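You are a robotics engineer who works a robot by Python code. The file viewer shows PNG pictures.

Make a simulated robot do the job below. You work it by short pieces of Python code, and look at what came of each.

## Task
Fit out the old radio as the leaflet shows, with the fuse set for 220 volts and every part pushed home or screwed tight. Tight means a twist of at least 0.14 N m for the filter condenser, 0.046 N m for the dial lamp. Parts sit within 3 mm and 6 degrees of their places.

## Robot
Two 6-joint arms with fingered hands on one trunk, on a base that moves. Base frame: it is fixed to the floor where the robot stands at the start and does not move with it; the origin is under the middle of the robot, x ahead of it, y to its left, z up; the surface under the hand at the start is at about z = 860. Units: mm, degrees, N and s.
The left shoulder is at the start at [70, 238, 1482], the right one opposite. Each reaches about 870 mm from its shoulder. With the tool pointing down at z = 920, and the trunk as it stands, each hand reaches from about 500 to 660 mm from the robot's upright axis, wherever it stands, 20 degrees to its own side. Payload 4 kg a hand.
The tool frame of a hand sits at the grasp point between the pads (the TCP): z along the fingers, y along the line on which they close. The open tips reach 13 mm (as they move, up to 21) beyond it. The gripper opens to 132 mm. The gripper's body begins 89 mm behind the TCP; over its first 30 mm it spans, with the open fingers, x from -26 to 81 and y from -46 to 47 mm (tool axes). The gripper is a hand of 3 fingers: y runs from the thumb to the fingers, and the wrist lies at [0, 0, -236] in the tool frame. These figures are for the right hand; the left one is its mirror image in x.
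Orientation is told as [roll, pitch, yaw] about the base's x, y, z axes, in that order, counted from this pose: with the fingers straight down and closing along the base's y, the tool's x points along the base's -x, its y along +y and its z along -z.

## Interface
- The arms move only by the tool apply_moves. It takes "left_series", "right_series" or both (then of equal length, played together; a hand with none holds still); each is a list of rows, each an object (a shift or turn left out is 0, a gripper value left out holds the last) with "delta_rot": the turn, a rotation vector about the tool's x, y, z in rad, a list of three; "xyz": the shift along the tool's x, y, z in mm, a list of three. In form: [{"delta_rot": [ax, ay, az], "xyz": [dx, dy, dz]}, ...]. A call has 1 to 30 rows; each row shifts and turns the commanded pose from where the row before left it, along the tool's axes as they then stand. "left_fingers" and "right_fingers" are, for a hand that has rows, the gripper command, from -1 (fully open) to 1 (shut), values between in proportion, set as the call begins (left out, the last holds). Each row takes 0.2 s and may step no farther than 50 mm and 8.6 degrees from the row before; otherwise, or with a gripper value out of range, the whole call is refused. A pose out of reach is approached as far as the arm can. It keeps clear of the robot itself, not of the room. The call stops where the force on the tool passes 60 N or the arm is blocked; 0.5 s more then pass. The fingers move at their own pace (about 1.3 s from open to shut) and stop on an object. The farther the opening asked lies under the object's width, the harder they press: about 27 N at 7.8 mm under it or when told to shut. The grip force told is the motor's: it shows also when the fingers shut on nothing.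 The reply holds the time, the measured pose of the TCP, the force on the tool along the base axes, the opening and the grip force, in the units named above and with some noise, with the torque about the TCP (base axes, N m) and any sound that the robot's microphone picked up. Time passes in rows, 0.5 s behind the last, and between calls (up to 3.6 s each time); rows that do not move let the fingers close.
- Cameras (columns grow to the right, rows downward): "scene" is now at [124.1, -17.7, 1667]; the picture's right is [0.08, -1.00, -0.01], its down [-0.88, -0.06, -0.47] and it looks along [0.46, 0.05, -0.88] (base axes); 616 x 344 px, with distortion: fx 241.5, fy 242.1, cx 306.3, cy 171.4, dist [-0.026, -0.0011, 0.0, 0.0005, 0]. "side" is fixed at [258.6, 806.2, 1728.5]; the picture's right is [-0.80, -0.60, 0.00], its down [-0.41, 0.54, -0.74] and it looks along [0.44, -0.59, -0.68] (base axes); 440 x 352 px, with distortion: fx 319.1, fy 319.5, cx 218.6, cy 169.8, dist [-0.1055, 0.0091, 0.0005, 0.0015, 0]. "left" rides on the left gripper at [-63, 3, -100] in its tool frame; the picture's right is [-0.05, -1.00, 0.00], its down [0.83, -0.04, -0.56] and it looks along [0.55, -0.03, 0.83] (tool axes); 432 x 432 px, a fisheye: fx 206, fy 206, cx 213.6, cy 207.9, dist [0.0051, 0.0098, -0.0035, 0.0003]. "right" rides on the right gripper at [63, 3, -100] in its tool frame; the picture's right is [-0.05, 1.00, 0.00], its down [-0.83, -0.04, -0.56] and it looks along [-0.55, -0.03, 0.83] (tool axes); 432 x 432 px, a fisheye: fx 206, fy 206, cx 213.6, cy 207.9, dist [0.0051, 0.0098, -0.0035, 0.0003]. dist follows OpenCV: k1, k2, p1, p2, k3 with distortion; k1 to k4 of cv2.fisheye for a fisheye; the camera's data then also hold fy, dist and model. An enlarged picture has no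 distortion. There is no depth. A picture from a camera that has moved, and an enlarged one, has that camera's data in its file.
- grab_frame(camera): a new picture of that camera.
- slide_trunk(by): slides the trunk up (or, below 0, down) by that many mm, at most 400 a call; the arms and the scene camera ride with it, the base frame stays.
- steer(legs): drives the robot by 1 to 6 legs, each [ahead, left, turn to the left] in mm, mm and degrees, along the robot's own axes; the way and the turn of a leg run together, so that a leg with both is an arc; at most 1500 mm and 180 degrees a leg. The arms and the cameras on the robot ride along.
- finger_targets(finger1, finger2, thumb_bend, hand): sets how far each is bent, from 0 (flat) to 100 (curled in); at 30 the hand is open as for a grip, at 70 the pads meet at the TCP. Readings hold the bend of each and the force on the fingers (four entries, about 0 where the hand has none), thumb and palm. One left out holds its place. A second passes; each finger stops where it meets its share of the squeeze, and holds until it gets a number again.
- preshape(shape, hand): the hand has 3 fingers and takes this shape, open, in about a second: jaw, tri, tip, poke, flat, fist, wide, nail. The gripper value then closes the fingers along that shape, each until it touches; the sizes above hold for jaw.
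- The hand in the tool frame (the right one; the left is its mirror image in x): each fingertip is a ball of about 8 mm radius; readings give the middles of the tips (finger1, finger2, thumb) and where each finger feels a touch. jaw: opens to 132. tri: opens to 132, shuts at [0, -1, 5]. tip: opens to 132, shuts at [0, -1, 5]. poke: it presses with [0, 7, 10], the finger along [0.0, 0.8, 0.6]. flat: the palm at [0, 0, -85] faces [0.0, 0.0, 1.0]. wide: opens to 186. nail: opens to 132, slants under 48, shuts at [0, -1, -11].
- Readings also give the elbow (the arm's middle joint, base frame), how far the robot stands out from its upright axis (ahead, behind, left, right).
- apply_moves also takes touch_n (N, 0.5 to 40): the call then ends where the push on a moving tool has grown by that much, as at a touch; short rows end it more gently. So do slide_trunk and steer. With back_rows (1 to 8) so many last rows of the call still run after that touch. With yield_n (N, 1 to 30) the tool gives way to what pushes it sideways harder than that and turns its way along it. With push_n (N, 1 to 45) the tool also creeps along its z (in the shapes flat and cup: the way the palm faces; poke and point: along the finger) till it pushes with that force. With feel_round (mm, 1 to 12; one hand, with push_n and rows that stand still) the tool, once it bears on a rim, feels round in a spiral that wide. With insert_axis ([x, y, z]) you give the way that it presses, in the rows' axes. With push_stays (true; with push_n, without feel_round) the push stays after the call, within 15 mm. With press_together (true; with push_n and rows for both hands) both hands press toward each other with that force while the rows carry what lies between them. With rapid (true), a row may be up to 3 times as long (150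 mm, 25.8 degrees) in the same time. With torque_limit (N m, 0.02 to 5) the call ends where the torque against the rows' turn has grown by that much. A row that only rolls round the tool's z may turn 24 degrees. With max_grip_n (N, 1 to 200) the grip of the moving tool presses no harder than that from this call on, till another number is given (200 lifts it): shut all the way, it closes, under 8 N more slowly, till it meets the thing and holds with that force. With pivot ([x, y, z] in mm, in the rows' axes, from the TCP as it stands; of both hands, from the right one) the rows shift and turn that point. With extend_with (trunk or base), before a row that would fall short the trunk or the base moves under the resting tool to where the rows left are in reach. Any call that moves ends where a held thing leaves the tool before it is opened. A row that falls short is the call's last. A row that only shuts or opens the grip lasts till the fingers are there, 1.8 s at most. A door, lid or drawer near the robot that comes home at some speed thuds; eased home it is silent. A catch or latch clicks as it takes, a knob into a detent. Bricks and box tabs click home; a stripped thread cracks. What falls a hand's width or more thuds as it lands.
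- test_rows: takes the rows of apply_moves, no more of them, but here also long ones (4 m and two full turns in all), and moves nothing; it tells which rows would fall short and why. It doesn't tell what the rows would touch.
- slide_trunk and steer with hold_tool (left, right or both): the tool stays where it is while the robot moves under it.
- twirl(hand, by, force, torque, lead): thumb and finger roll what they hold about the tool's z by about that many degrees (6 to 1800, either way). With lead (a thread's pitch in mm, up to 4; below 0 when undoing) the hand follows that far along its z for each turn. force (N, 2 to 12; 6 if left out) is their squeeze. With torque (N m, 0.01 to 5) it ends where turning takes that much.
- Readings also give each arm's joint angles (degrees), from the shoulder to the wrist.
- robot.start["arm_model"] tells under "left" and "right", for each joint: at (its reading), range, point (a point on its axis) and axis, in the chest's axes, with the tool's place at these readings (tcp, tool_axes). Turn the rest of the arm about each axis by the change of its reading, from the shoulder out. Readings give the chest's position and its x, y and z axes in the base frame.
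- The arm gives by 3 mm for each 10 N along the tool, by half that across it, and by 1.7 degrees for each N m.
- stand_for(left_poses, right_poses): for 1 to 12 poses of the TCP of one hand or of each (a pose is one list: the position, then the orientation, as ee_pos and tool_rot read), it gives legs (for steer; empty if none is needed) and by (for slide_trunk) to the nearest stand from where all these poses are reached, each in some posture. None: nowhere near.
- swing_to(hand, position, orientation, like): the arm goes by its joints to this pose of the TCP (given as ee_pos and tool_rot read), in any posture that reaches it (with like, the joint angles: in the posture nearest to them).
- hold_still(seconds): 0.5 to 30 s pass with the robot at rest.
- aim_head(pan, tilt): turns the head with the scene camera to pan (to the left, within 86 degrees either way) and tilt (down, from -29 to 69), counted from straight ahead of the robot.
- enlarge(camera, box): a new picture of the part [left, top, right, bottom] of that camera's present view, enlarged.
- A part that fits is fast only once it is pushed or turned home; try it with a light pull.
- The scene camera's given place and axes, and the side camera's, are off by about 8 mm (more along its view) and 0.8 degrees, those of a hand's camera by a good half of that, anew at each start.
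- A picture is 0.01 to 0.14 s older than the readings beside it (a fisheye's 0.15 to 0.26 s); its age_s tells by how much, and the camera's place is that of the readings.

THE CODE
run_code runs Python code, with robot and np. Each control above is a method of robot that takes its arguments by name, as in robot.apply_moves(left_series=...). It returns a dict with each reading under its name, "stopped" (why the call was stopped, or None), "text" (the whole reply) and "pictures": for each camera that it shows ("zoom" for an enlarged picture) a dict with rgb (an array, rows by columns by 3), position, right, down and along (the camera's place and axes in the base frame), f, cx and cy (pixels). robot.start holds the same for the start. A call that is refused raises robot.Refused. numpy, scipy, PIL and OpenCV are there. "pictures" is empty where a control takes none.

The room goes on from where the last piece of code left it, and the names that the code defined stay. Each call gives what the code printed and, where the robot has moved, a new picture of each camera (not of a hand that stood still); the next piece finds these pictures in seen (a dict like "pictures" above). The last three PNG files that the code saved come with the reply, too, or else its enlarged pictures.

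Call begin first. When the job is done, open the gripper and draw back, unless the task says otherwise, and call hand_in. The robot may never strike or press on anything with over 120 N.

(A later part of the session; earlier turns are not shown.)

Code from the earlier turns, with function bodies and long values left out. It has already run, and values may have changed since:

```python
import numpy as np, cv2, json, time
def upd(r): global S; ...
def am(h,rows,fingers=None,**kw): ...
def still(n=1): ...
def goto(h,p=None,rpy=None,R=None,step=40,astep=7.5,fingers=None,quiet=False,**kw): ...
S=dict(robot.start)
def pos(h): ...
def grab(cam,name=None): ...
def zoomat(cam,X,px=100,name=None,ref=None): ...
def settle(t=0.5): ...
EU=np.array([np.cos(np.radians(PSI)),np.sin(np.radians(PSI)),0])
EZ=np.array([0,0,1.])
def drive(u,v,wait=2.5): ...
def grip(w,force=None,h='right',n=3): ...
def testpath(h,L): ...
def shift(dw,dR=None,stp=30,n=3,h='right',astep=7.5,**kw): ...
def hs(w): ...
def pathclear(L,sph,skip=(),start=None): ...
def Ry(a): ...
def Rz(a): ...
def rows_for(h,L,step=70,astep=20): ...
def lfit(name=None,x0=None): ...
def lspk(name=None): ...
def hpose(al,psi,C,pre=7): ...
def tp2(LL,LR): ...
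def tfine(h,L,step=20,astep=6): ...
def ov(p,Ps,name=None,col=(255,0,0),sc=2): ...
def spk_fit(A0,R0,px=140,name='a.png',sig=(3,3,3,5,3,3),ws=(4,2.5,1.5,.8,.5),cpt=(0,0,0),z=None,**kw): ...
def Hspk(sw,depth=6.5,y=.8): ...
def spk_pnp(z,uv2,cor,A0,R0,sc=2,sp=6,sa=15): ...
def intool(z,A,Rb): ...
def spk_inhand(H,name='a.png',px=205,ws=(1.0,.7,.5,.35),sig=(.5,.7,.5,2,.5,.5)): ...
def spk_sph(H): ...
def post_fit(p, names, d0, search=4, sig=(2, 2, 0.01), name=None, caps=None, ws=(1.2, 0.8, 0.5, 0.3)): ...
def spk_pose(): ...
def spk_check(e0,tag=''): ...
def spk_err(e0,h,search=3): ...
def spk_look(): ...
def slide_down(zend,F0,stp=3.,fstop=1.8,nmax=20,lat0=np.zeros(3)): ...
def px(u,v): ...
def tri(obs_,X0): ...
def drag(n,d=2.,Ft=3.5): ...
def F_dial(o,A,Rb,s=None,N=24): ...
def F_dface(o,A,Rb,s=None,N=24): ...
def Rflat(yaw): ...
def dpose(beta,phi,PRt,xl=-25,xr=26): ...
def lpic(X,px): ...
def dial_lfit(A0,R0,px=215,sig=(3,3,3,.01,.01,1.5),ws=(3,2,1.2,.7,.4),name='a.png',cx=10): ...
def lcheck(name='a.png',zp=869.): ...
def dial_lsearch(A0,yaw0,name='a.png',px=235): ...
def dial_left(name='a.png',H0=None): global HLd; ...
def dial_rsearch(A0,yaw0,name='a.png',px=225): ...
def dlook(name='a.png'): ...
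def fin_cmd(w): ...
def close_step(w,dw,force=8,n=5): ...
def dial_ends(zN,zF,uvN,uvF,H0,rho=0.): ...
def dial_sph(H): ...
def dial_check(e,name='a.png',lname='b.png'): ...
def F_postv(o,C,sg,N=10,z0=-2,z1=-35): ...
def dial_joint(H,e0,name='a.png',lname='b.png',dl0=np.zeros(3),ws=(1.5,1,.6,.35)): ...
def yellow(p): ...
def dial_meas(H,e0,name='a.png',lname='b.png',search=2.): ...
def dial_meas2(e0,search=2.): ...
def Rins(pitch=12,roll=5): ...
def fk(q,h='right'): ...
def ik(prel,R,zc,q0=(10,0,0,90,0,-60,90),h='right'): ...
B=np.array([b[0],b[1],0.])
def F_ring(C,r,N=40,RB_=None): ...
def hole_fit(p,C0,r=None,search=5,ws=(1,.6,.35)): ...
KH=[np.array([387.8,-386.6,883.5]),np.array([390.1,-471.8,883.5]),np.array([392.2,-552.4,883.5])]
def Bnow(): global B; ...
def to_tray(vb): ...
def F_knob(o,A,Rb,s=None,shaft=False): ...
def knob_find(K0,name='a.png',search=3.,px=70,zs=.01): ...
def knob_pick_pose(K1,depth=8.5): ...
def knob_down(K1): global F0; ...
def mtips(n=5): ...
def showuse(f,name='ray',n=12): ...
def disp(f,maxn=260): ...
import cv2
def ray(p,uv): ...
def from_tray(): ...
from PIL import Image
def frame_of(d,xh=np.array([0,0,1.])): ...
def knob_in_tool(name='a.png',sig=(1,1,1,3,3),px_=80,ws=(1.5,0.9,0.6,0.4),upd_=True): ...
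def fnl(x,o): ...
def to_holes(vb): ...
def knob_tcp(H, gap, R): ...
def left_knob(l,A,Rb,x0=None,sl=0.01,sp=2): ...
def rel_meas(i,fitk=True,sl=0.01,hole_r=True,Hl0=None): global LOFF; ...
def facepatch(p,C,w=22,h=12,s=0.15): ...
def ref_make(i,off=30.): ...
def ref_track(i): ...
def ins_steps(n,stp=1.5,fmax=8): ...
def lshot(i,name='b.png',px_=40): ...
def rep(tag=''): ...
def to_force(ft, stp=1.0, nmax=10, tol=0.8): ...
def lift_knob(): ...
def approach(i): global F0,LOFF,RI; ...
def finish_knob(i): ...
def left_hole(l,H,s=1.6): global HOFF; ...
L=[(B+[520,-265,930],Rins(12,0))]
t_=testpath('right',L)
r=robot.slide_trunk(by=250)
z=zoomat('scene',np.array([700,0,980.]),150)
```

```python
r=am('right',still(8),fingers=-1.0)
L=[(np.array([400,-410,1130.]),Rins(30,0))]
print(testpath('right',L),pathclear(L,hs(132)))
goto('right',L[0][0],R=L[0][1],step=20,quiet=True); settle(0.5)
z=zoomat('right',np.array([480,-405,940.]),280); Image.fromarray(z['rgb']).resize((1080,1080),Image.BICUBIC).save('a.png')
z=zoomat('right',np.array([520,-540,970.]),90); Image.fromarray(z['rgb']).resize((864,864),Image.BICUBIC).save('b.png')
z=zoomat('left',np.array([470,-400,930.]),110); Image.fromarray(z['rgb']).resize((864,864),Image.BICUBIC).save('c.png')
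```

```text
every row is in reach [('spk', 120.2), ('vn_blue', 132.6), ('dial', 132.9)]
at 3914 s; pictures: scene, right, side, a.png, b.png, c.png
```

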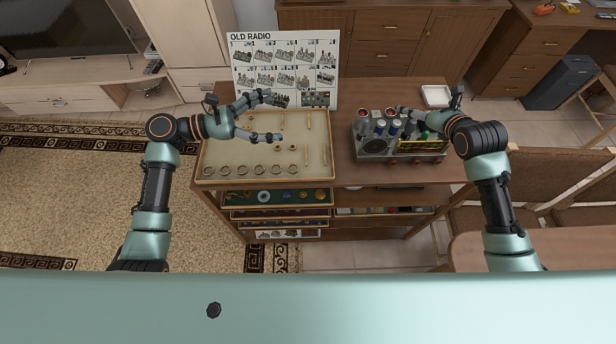

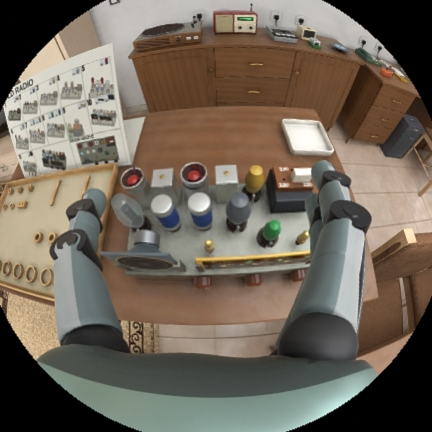

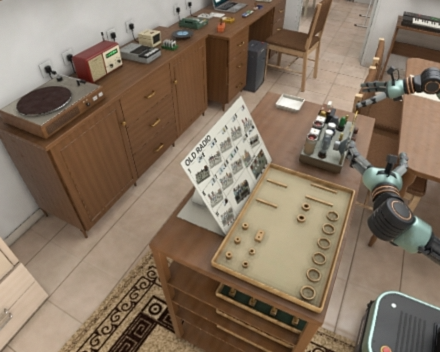

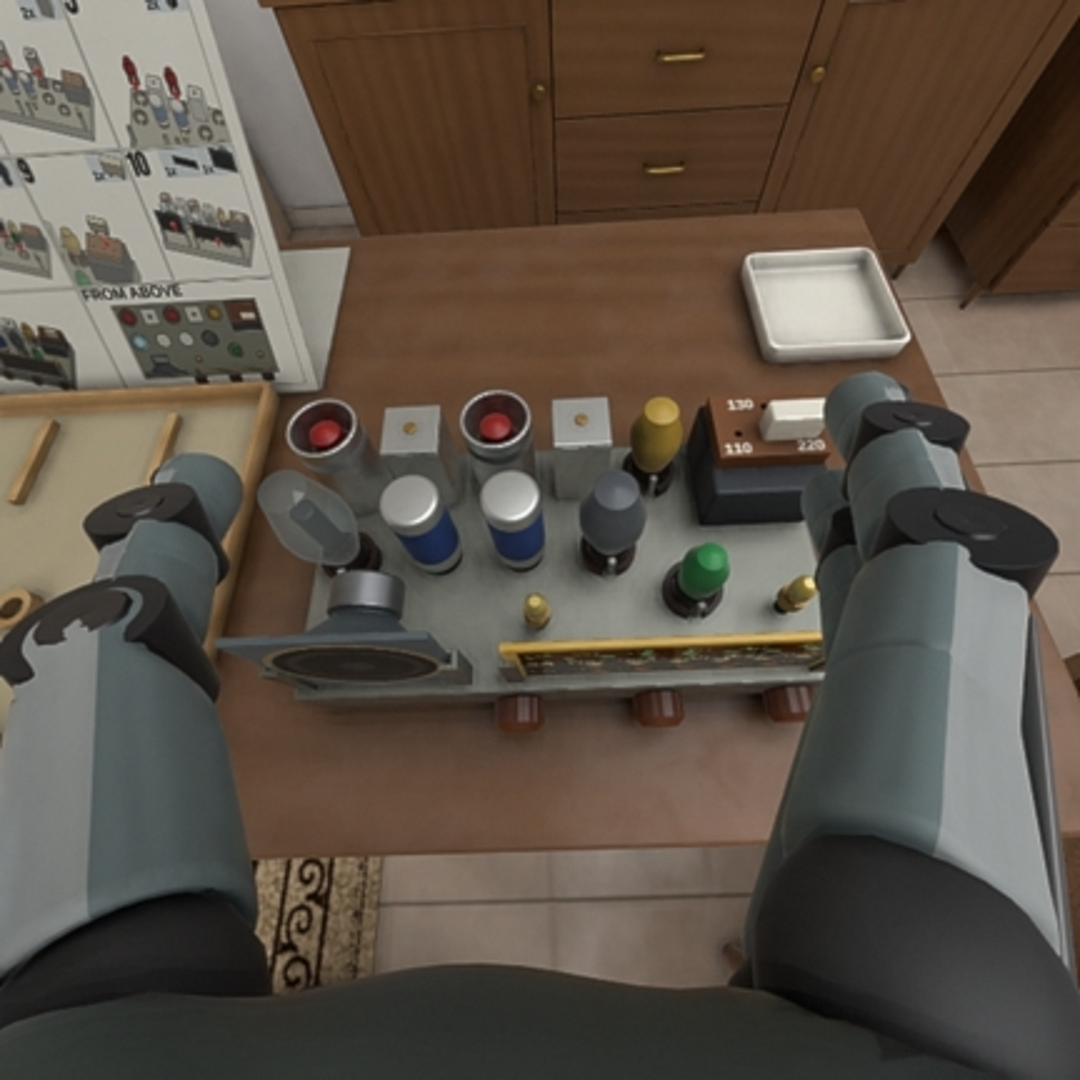

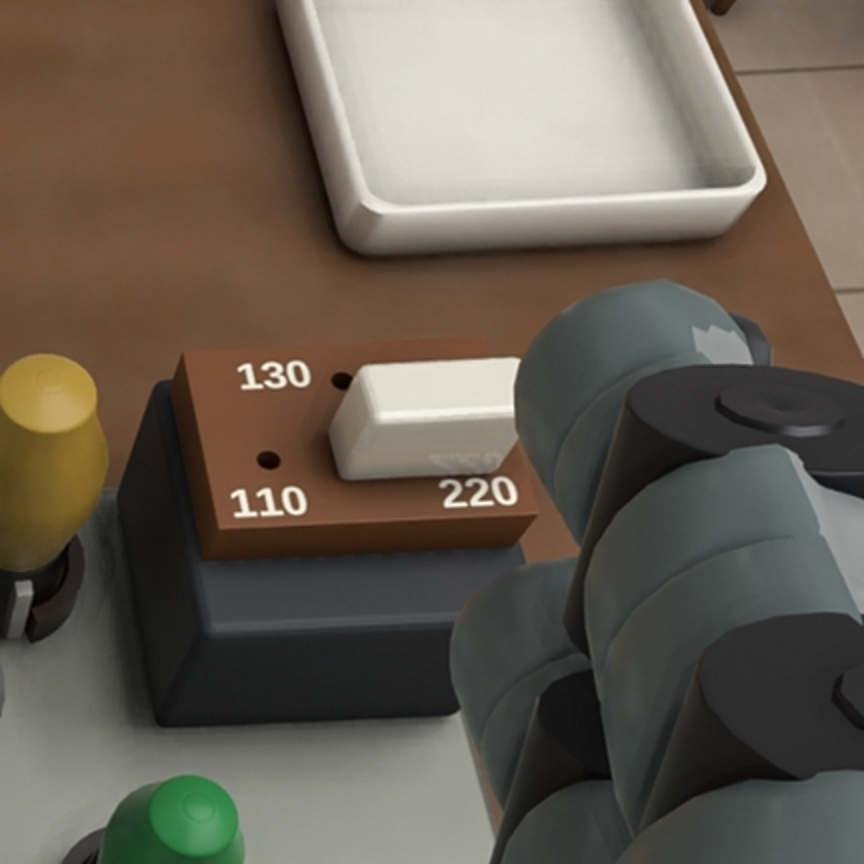

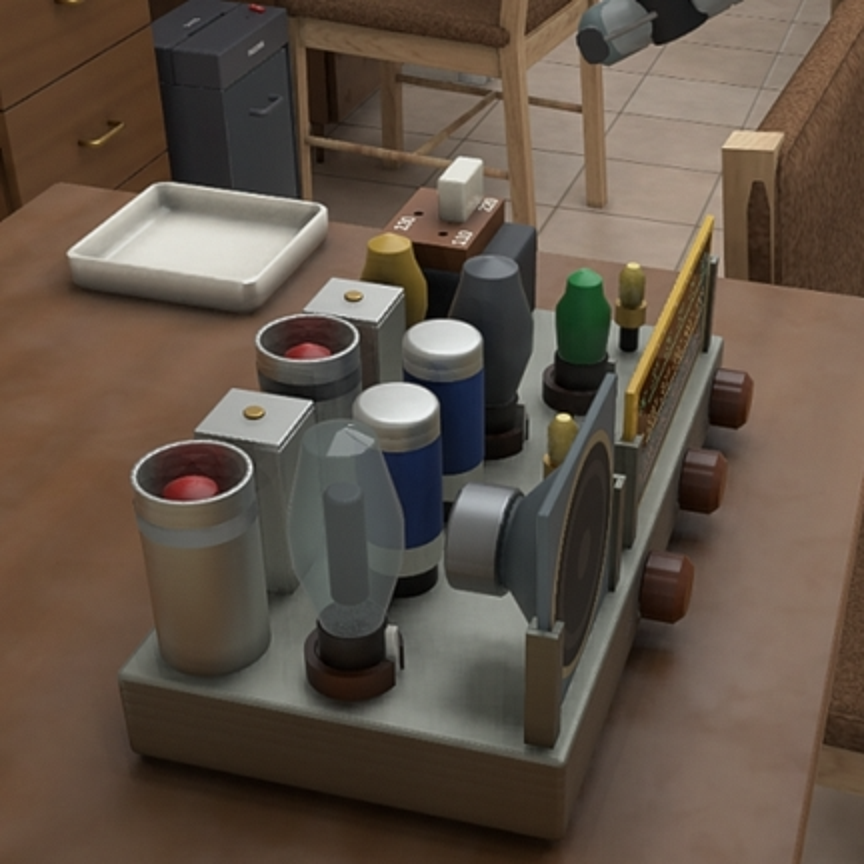

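```python
Bnow()
goto('right',B+[520,-265,1190],R=Rins(12,0),step=20,quiet=True)
r=am('left',still(4),fingers=-1.0)
drive(-300,-30)
r=robot.hold_still(seconds=2); upd(r); print(r.get('heard'),pos('right'),pos('left'),S['right_width'],S['left_width'])
a=robot.start['pictures']['side']['rgb'];b=grab('side')['rgb']
d=np.abs(cv2.GaussianBlur(a.astype(np.float32),(0,0),1)-cv2.GaussianBlur(b.astype(np.float32),(0,0),1)).max(2)
Image.fromarray(np.hstack([a,b,np.repeat(np.clip(d*4,0,255).astype(np.uint8)[...,None],3,2)])).resize((1980,528),Image.BICUBIC).save('a.png')
z=zoomat('scene',np.array([470,-410,930.]),130); Image.fromarray(z['rgb']).resize((z['rgb'].shape[1]*2,z['rgb'].shape[0]*2),Image.BICUBIC).save('b.png')
z=zoomat('scene',np.array([470,80,870.]),170); Image.fromarray(z['rgb']).resize((z['rgb'].shape[1]*2,z['rgb'].shape[0]*2),Image.BICUBIC).save('c.png')
```

```text
base [-298.28  -29.45   -0.1 ]
None [ 221.39 -294.64 1191.9 ] [ 224.91   36.41 1199.9 ] 131.2 132.1
at 3924 s; pictures: scene, right, left, side, a.png, b.png, c.png
```

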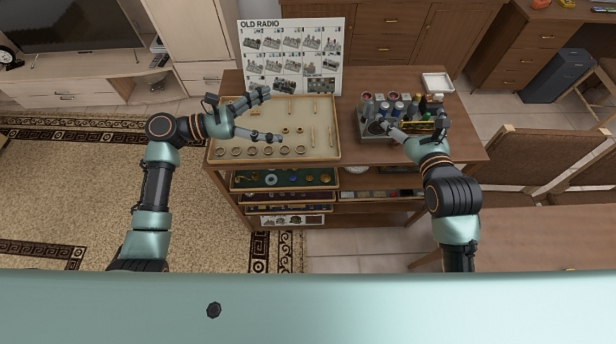

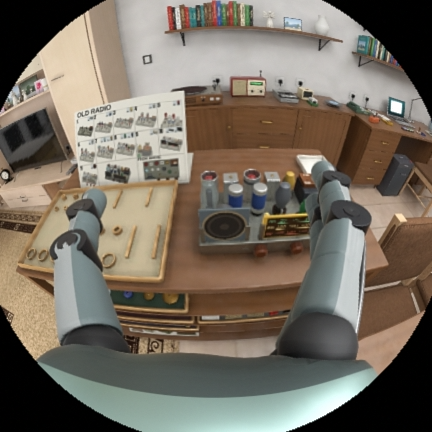

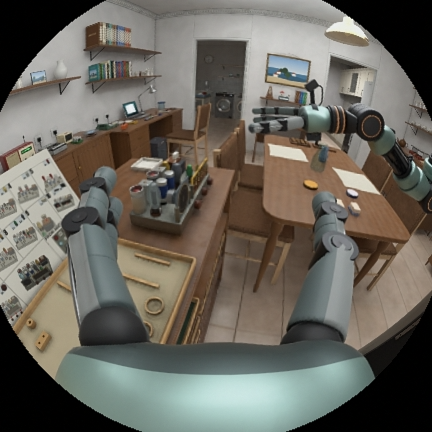

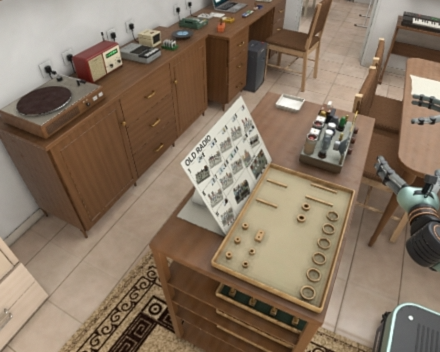

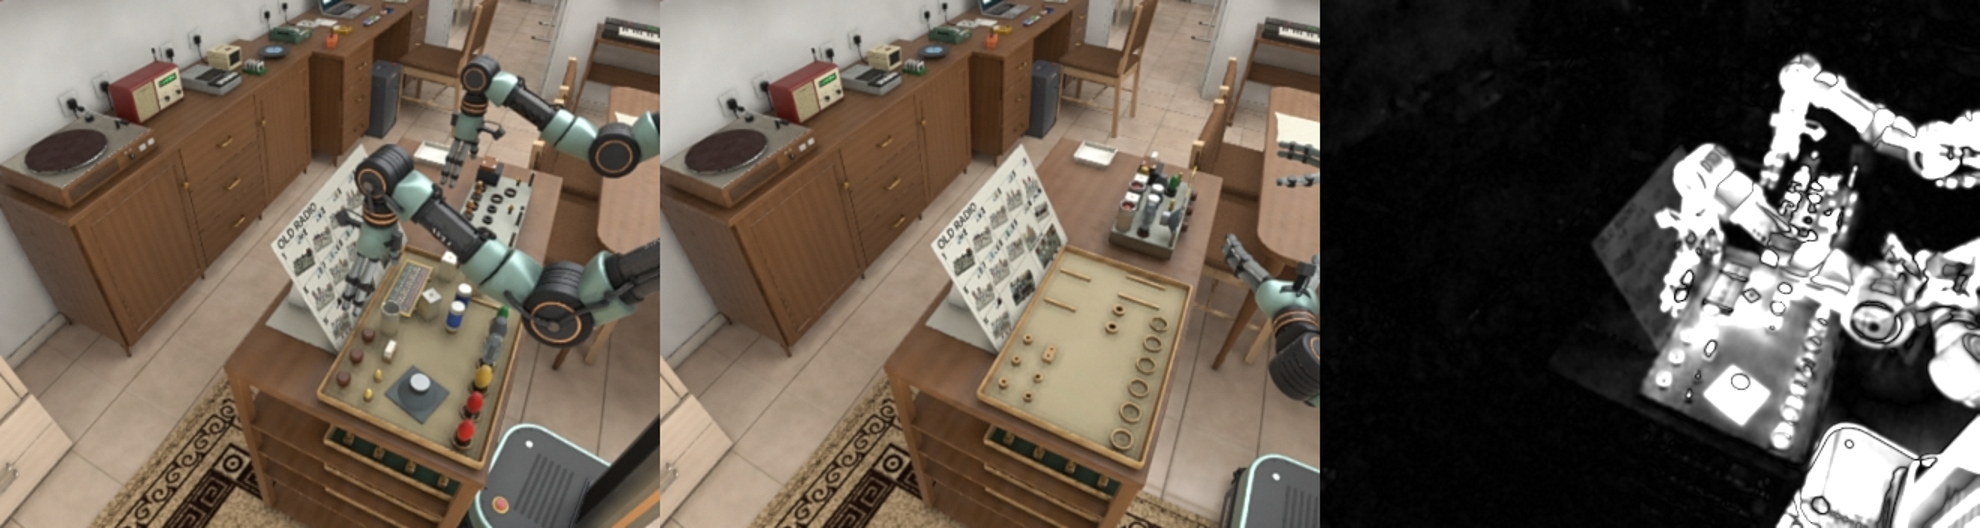

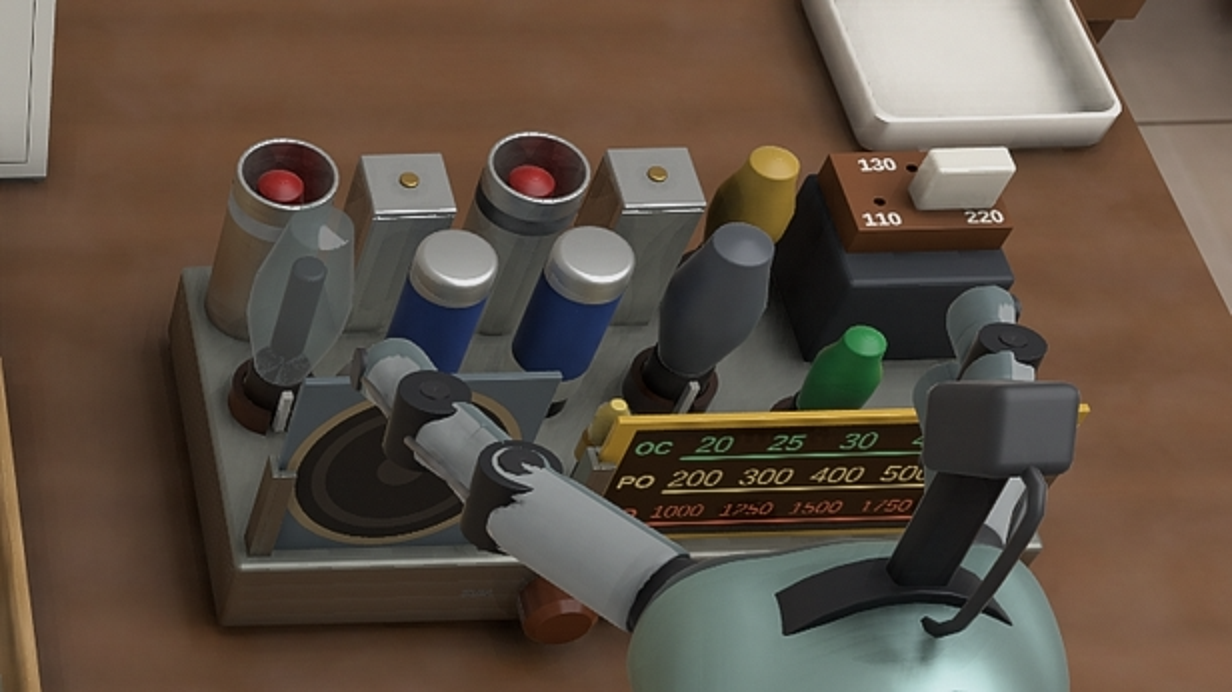

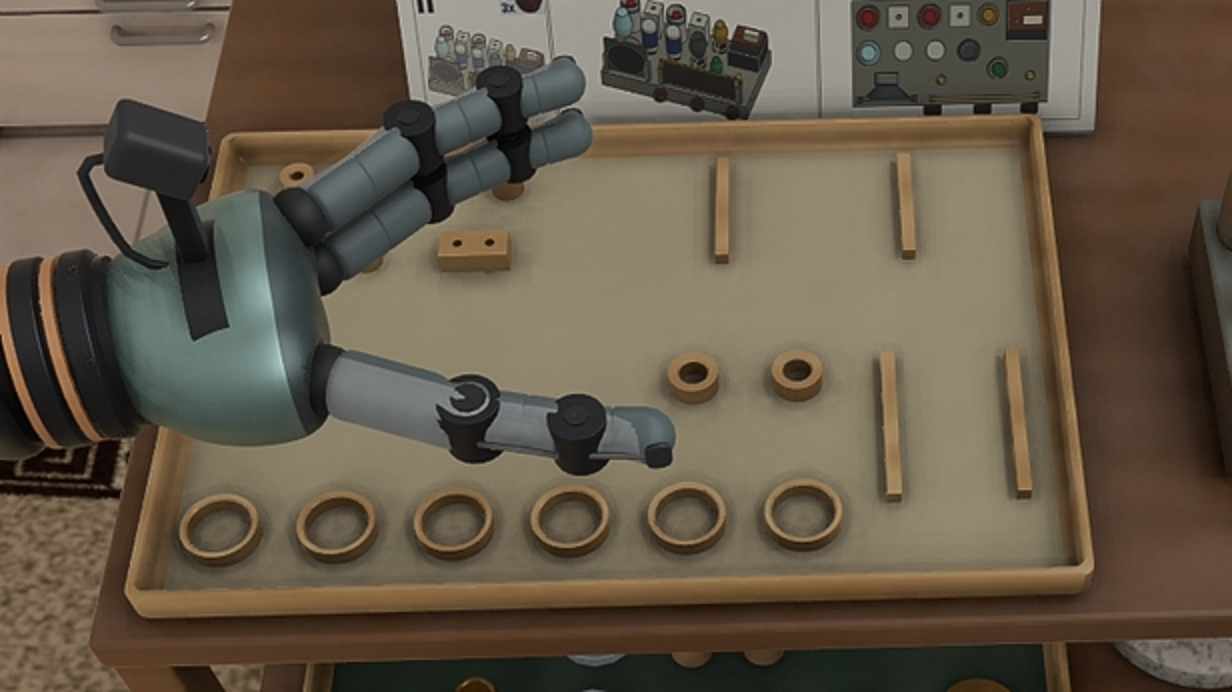

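Request:
hand_in()

```text
Handed in.
```

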